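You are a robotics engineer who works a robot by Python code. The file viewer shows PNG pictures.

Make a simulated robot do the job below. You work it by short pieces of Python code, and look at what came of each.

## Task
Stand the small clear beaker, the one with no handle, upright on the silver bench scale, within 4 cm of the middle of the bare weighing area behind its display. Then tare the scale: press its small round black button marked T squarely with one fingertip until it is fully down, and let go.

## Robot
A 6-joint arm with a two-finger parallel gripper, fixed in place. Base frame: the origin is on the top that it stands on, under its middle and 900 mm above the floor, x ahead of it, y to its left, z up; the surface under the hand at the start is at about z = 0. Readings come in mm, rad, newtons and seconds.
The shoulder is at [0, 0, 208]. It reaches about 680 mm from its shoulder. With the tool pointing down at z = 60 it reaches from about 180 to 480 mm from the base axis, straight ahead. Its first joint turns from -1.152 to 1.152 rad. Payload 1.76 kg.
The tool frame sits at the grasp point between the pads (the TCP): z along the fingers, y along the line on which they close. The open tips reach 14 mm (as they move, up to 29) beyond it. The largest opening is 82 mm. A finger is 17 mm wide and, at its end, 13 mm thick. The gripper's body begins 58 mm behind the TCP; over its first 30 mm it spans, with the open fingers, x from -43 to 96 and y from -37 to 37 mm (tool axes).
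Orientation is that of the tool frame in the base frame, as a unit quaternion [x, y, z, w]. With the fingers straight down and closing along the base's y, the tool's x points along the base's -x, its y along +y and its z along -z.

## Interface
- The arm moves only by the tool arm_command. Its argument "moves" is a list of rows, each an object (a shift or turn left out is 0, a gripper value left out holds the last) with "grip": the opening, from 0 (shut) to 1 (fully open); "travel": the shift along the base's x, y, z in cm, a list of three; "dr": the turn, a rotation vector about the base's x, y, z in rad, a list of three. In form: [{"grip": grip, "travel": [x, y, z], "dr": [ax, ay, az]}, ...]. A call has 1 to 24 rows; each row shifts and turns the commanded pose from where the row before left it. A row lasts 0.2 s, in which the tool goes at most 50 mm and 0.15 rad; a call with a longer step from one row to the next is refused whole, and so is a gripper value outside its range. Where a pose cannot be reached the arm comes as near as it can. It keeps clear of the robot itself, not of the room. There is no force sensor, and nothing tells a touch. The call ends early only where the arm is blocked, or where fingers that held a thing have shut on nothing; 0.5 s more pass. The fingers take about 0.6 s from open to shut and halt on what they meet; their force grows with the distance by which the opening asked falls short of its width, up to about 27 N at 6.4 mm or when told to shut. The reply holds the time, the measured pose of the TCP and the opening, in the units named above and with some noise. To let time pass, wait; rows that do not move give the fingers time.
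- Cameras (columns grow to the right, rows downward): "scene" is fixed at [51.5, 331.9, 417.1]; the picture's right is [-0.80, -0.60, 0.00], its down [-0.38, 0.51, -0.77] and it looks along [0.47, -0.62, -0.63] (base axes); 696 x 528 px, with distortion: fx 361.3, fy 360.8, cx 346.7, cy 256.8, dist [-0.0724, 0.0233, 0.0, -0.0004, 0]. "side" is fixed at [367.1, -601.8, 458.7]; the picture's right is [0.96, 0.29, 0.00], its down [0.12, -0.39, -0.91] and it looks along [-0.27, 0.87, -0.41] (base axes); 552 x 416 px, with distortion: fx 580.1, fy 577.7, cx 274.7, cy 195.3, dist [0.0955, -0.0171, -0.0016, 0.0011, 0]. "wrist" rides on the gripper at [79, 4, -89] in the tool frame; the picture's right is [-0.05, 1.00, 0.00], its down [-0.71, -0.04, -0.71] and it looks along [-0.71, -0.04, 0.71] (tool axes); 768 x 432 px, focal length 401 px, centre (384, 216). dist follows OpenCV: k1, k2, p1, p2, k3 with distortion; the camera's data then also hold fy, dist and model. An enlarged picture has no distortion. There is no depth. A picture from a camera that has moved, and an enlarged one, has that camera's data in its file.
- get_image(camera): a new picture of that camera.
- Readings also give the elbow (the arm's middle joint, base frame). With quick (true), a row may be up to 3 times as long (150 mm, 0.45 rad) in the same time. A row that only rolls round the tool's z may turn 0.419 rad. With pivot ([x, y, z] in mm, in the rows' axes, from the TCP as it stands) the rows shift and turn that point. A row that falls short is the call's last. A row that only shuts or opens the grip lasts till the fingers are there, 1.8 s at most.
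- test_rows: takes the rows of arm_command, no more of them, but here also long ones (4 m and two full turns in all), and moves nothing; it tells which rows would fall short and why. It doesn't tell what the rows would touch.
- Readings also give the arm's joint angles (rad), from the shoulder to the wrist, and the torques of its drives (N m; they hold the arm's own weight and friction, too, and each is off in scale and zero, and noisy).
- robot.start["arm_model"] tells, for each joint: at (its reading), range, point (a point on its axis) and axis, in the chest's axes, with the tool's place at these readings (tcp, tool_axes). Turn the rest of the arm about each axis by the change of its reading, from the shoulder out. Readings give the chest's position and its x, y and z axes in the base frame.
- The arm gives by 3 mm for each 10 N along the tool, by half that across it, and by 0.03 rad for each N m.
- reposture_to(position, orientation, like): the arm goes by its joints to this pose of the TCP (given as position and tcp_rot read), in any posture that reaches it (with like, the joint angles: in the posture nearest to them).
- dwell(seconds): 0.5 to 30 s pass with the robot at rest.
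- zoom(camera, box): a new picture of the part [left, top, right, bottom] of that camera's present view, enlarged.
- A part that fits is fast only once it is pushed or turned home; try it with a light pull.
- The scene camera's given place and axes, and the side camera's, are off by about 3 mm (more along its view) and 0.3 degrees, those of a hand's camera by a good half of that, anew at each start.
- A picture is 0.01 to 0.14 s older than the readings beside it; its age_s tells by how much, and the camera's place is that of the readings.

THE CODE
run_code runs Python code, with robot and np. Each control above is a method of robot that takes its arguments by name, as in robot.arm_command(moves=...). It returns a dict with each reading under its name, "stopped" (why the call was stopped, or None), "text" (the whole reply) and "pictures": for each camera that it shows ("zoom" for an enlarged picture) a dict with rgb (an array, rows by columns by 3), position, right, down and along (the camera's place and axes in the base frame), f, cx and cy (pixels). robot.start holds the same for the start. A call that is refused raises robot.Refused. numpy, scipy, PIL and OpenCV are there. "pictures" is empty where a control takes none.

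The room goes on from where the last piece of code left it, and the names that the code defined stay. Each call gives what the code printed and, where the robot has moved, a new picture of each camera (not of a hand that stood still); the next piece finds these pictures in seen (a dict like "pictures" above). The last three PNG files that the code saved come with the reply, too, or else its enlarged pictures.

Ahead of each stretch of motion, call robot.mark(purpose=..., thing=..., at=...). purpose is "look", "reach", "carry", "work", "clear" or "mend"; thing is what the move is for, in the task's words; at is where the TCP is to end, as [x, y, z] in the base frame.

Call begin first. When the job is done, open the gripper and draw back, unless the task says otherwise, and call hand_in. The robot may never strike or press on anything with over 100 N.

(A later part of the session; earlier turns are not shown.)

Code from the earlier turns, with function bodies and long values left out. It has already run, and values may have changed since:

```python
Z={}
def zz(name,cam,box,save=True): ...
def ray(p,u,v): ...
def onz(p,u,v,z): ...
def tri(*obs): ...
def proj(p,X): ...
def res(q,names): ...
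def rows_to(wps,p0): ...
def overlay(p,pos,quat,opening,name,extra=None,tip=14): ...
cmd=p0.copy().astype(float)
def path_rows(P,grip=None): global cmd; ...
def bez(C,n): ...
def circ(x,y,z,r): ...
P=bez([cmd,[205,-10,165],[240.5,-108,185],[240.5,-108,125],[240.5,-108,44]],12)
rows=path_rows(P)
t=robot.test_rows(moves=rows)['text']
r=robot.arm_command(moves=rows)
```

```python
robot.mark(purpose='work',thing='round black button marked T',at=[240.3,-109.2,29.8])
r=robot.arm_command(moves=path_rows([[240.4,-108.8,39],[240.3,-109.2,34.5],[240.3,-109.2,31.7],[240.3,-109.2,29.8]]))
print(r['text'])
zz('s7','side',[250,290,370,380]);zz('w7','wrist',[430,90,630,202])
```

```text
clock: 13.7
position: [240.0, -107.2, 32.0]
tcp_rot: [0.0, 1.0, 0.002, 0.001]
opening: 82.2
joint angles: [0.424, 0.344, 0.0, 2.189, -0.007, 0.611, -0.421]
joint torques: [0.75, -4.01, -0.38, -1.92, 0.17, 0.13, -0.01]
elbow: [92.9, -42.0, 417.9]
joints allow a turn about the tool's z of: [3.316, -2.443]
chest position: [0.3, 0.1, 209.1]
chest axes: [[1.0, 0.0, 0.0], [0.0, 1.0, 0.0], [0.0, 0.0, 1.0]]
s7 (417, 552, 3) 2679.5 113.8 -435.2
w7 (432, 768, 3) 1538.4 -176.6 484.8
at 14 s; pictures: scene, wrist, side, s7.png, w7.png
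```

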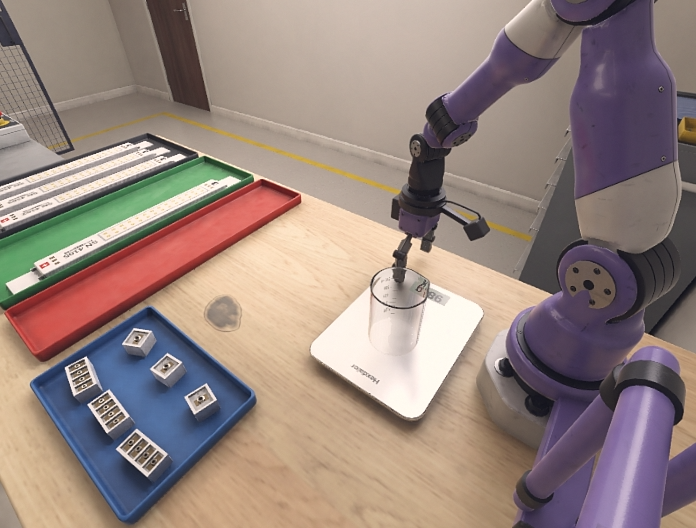

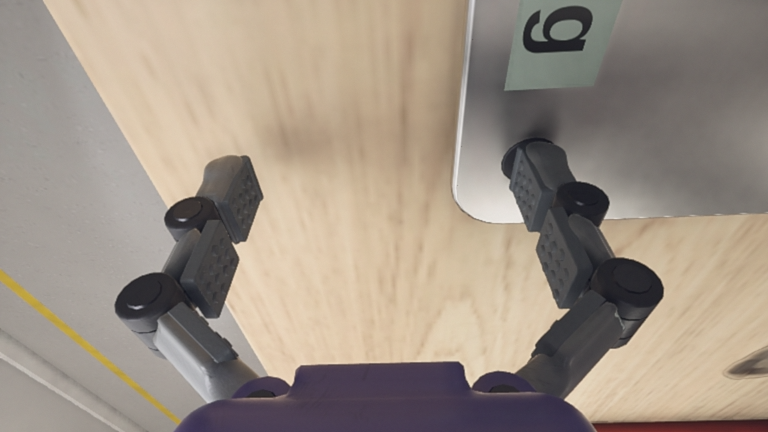

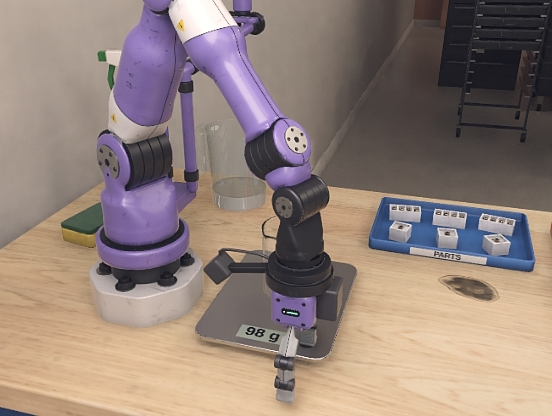

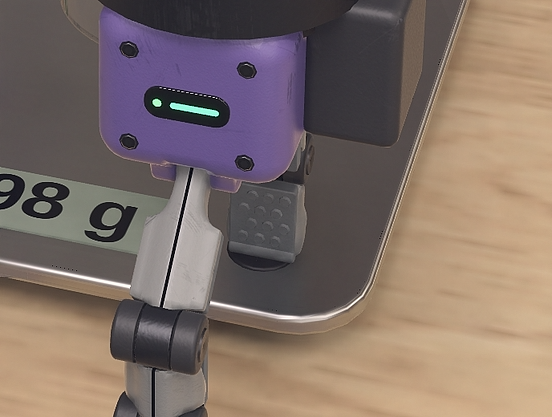

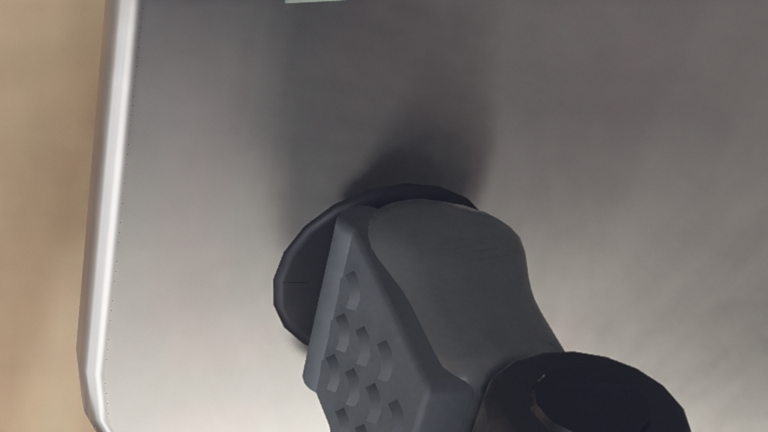

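```python
zz('s7b','side',[280,322,340,367])
r=robot.arm_command(moves=path_rows([[240.3,-109.2,28.3]]))
print(r['text'])
zz('s8','side',[280,322,340,367]);zz('w8','wrist',[430,90,630,202])
```

```text
s7b (417, 552, 3) 5362.8 -48.5 -1168.4
clock: 14.1
position: [240.0, -107.3, 31.5]
tcp_rot: [0.0, 1.0, 0.005, 0.002]
opening: 82.2
joint angles: [0.431, 0.346, 0.0, 2.189, -0.014, 0.609, -0.422]
joint torques: [1.59, -2.66, -0.31, -1.58, 0.7, 0.14, -0.05]
elbow: [94.4, -39.5, 415.5]
joints allow a turn about the tool's z of: [3.316, -2.443]
chest position: [0.3, 0.1, 209.1]
chest axes: [[1.0, 0.0, 0.0], [0.0, 1.0, 0.0], [0.0, 0.0, 1.0]]
s8 (417, 552, 3) 5362.8 -48.5 -1168.4
w8 (432, 768, 3) 1538.4 -176.6 484.8
at 14 s; pictures: scene, wrist, side, s7b.png, s8.png, w8.png
```

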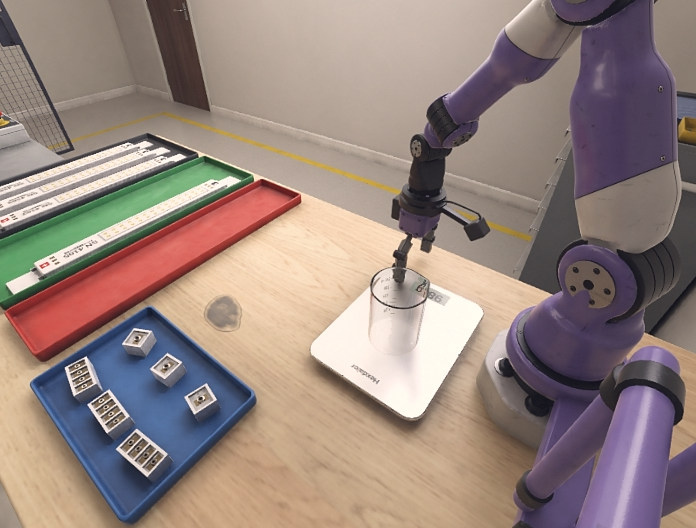

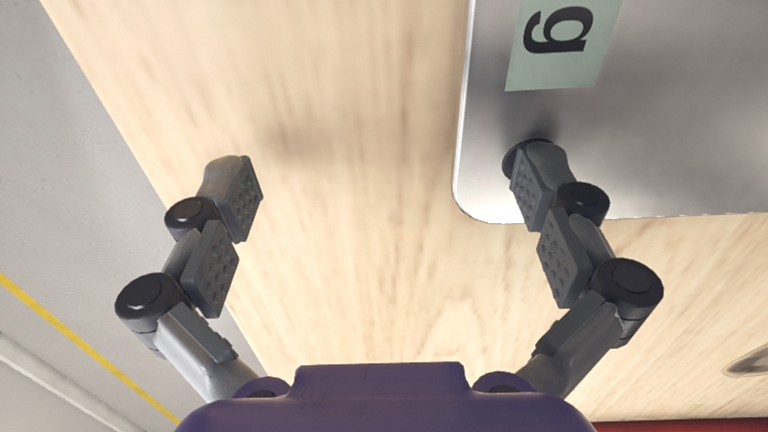

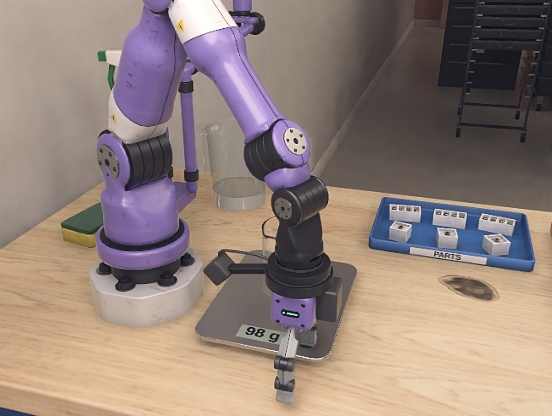

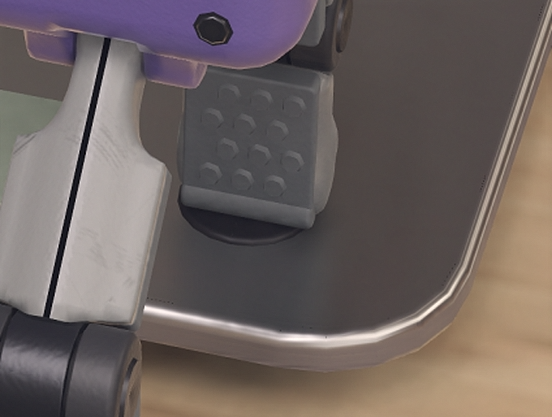

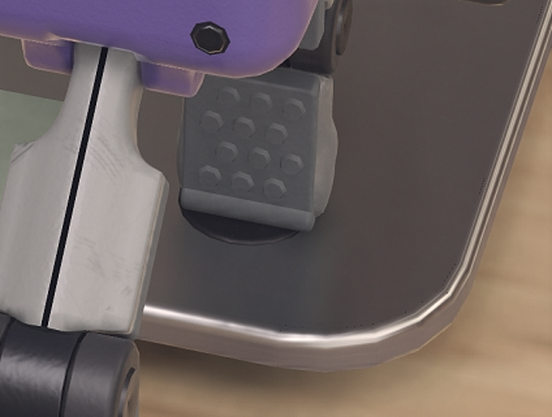

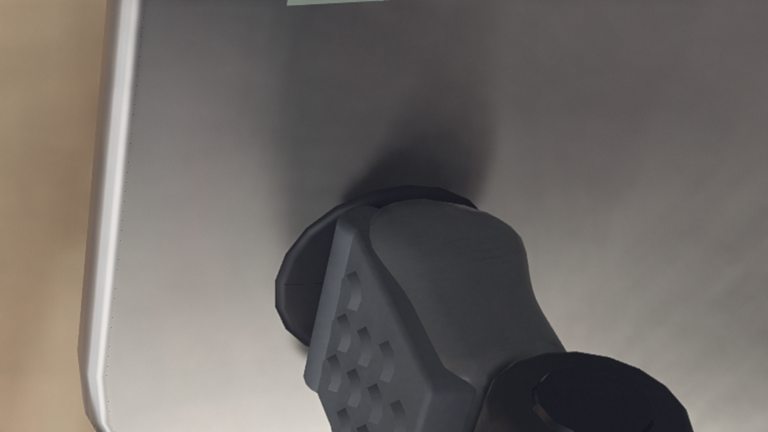

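```python
robot.mark(purpose='clear',thing='round black button marked T',at=[305,-112,165])
r=robot.arm_command(moves=path_rows(bez([cmd,[240.3,-109.2,80],[245,-110,125],[305,-112,165]],8)))
print(r['text'])
zz('s9','side',[185,200,385,370]);zz('c9','scene',[300,245,500,425])
```

```text
clock: 16.1
position: [304.6, -113.6, 165.0]
tcp_rot: [0.0, 1.0, 0.0, 0.0]
opening: 82.2
joint angles: [0.356, 0.253, 0.0, 1.677, -0.007, 1.211, -0.351]
joint torques: [0.65, -5.24, -0.32, -3.09, -0.06, -0.03, 0.01]
elbow: [74.2, -28.9, 426.0]
joints allow a turn about the tool's z of: [3.316, -2.618]
chest position: [0.3, 0.1, 209.1]
chest axes: [[1.0, 0.0, 0.0], [0.0, 1.0, 0.0], [0.0, 0.0, 1.0]]
s9 (417, 552, 3) 1427.8 250.9 -11.7
c9 (524, 696, 3) 1022.2 192.2 33.9
at 16 s; pictures: scene, wrist, side, s9.png, c9.png
```

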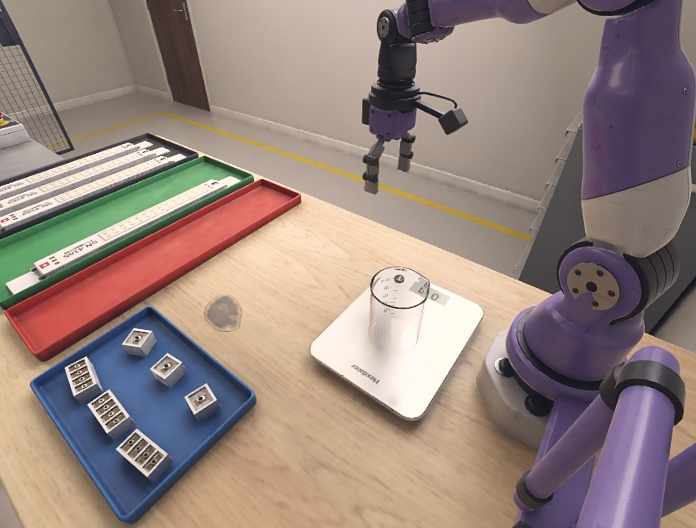

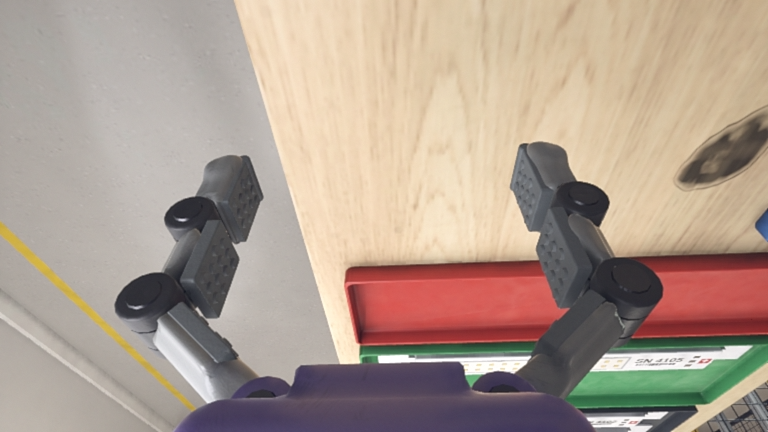

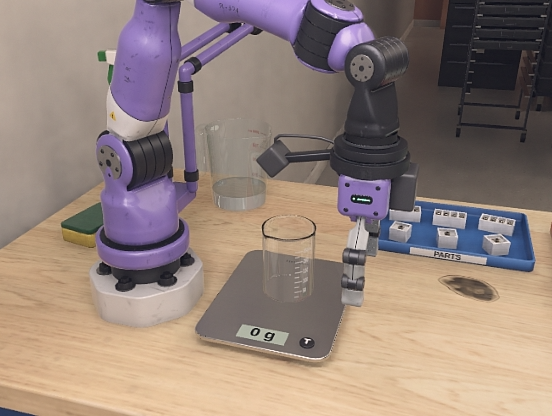

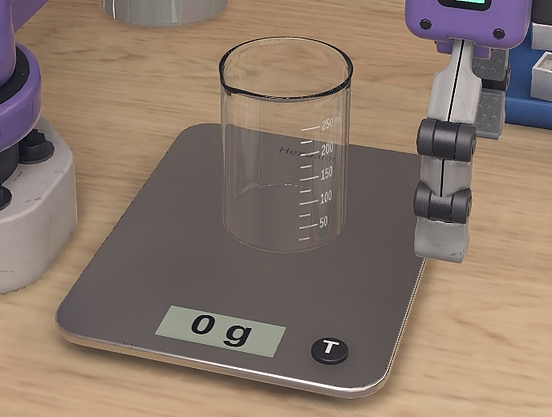

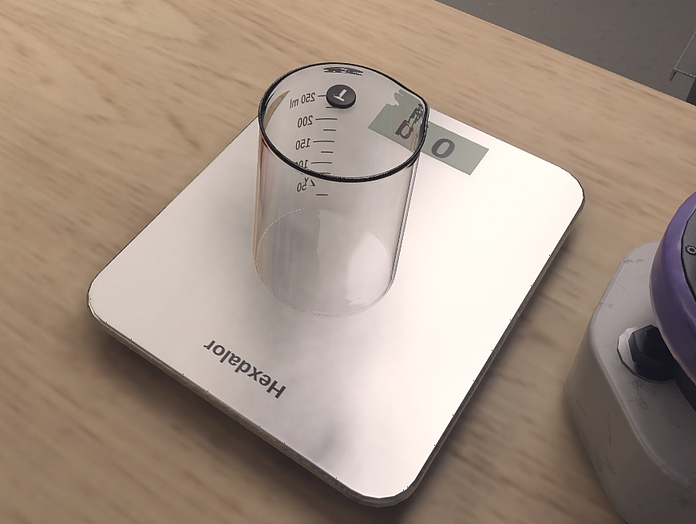

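```python
X,e=tri((Z['s9'],286.5,69),(Z['c9'],342,122));print(X,e,np.hypot(X[0]-188,X[1]-42.5))
print('btn',tri((Z['s9'],329.5,349),(Z['c9'],341.5,95)))
```

```text
[190.2  43.1 110.4] [0.4, 0.4] 2.2803508501982654
btn (array([242.3, -61.6,  19.4]), [0.1, 0.1])
at 16 s; pictures: none, as the robot has not moved
```

Request:
hand_in()

```text
Handed in.
```

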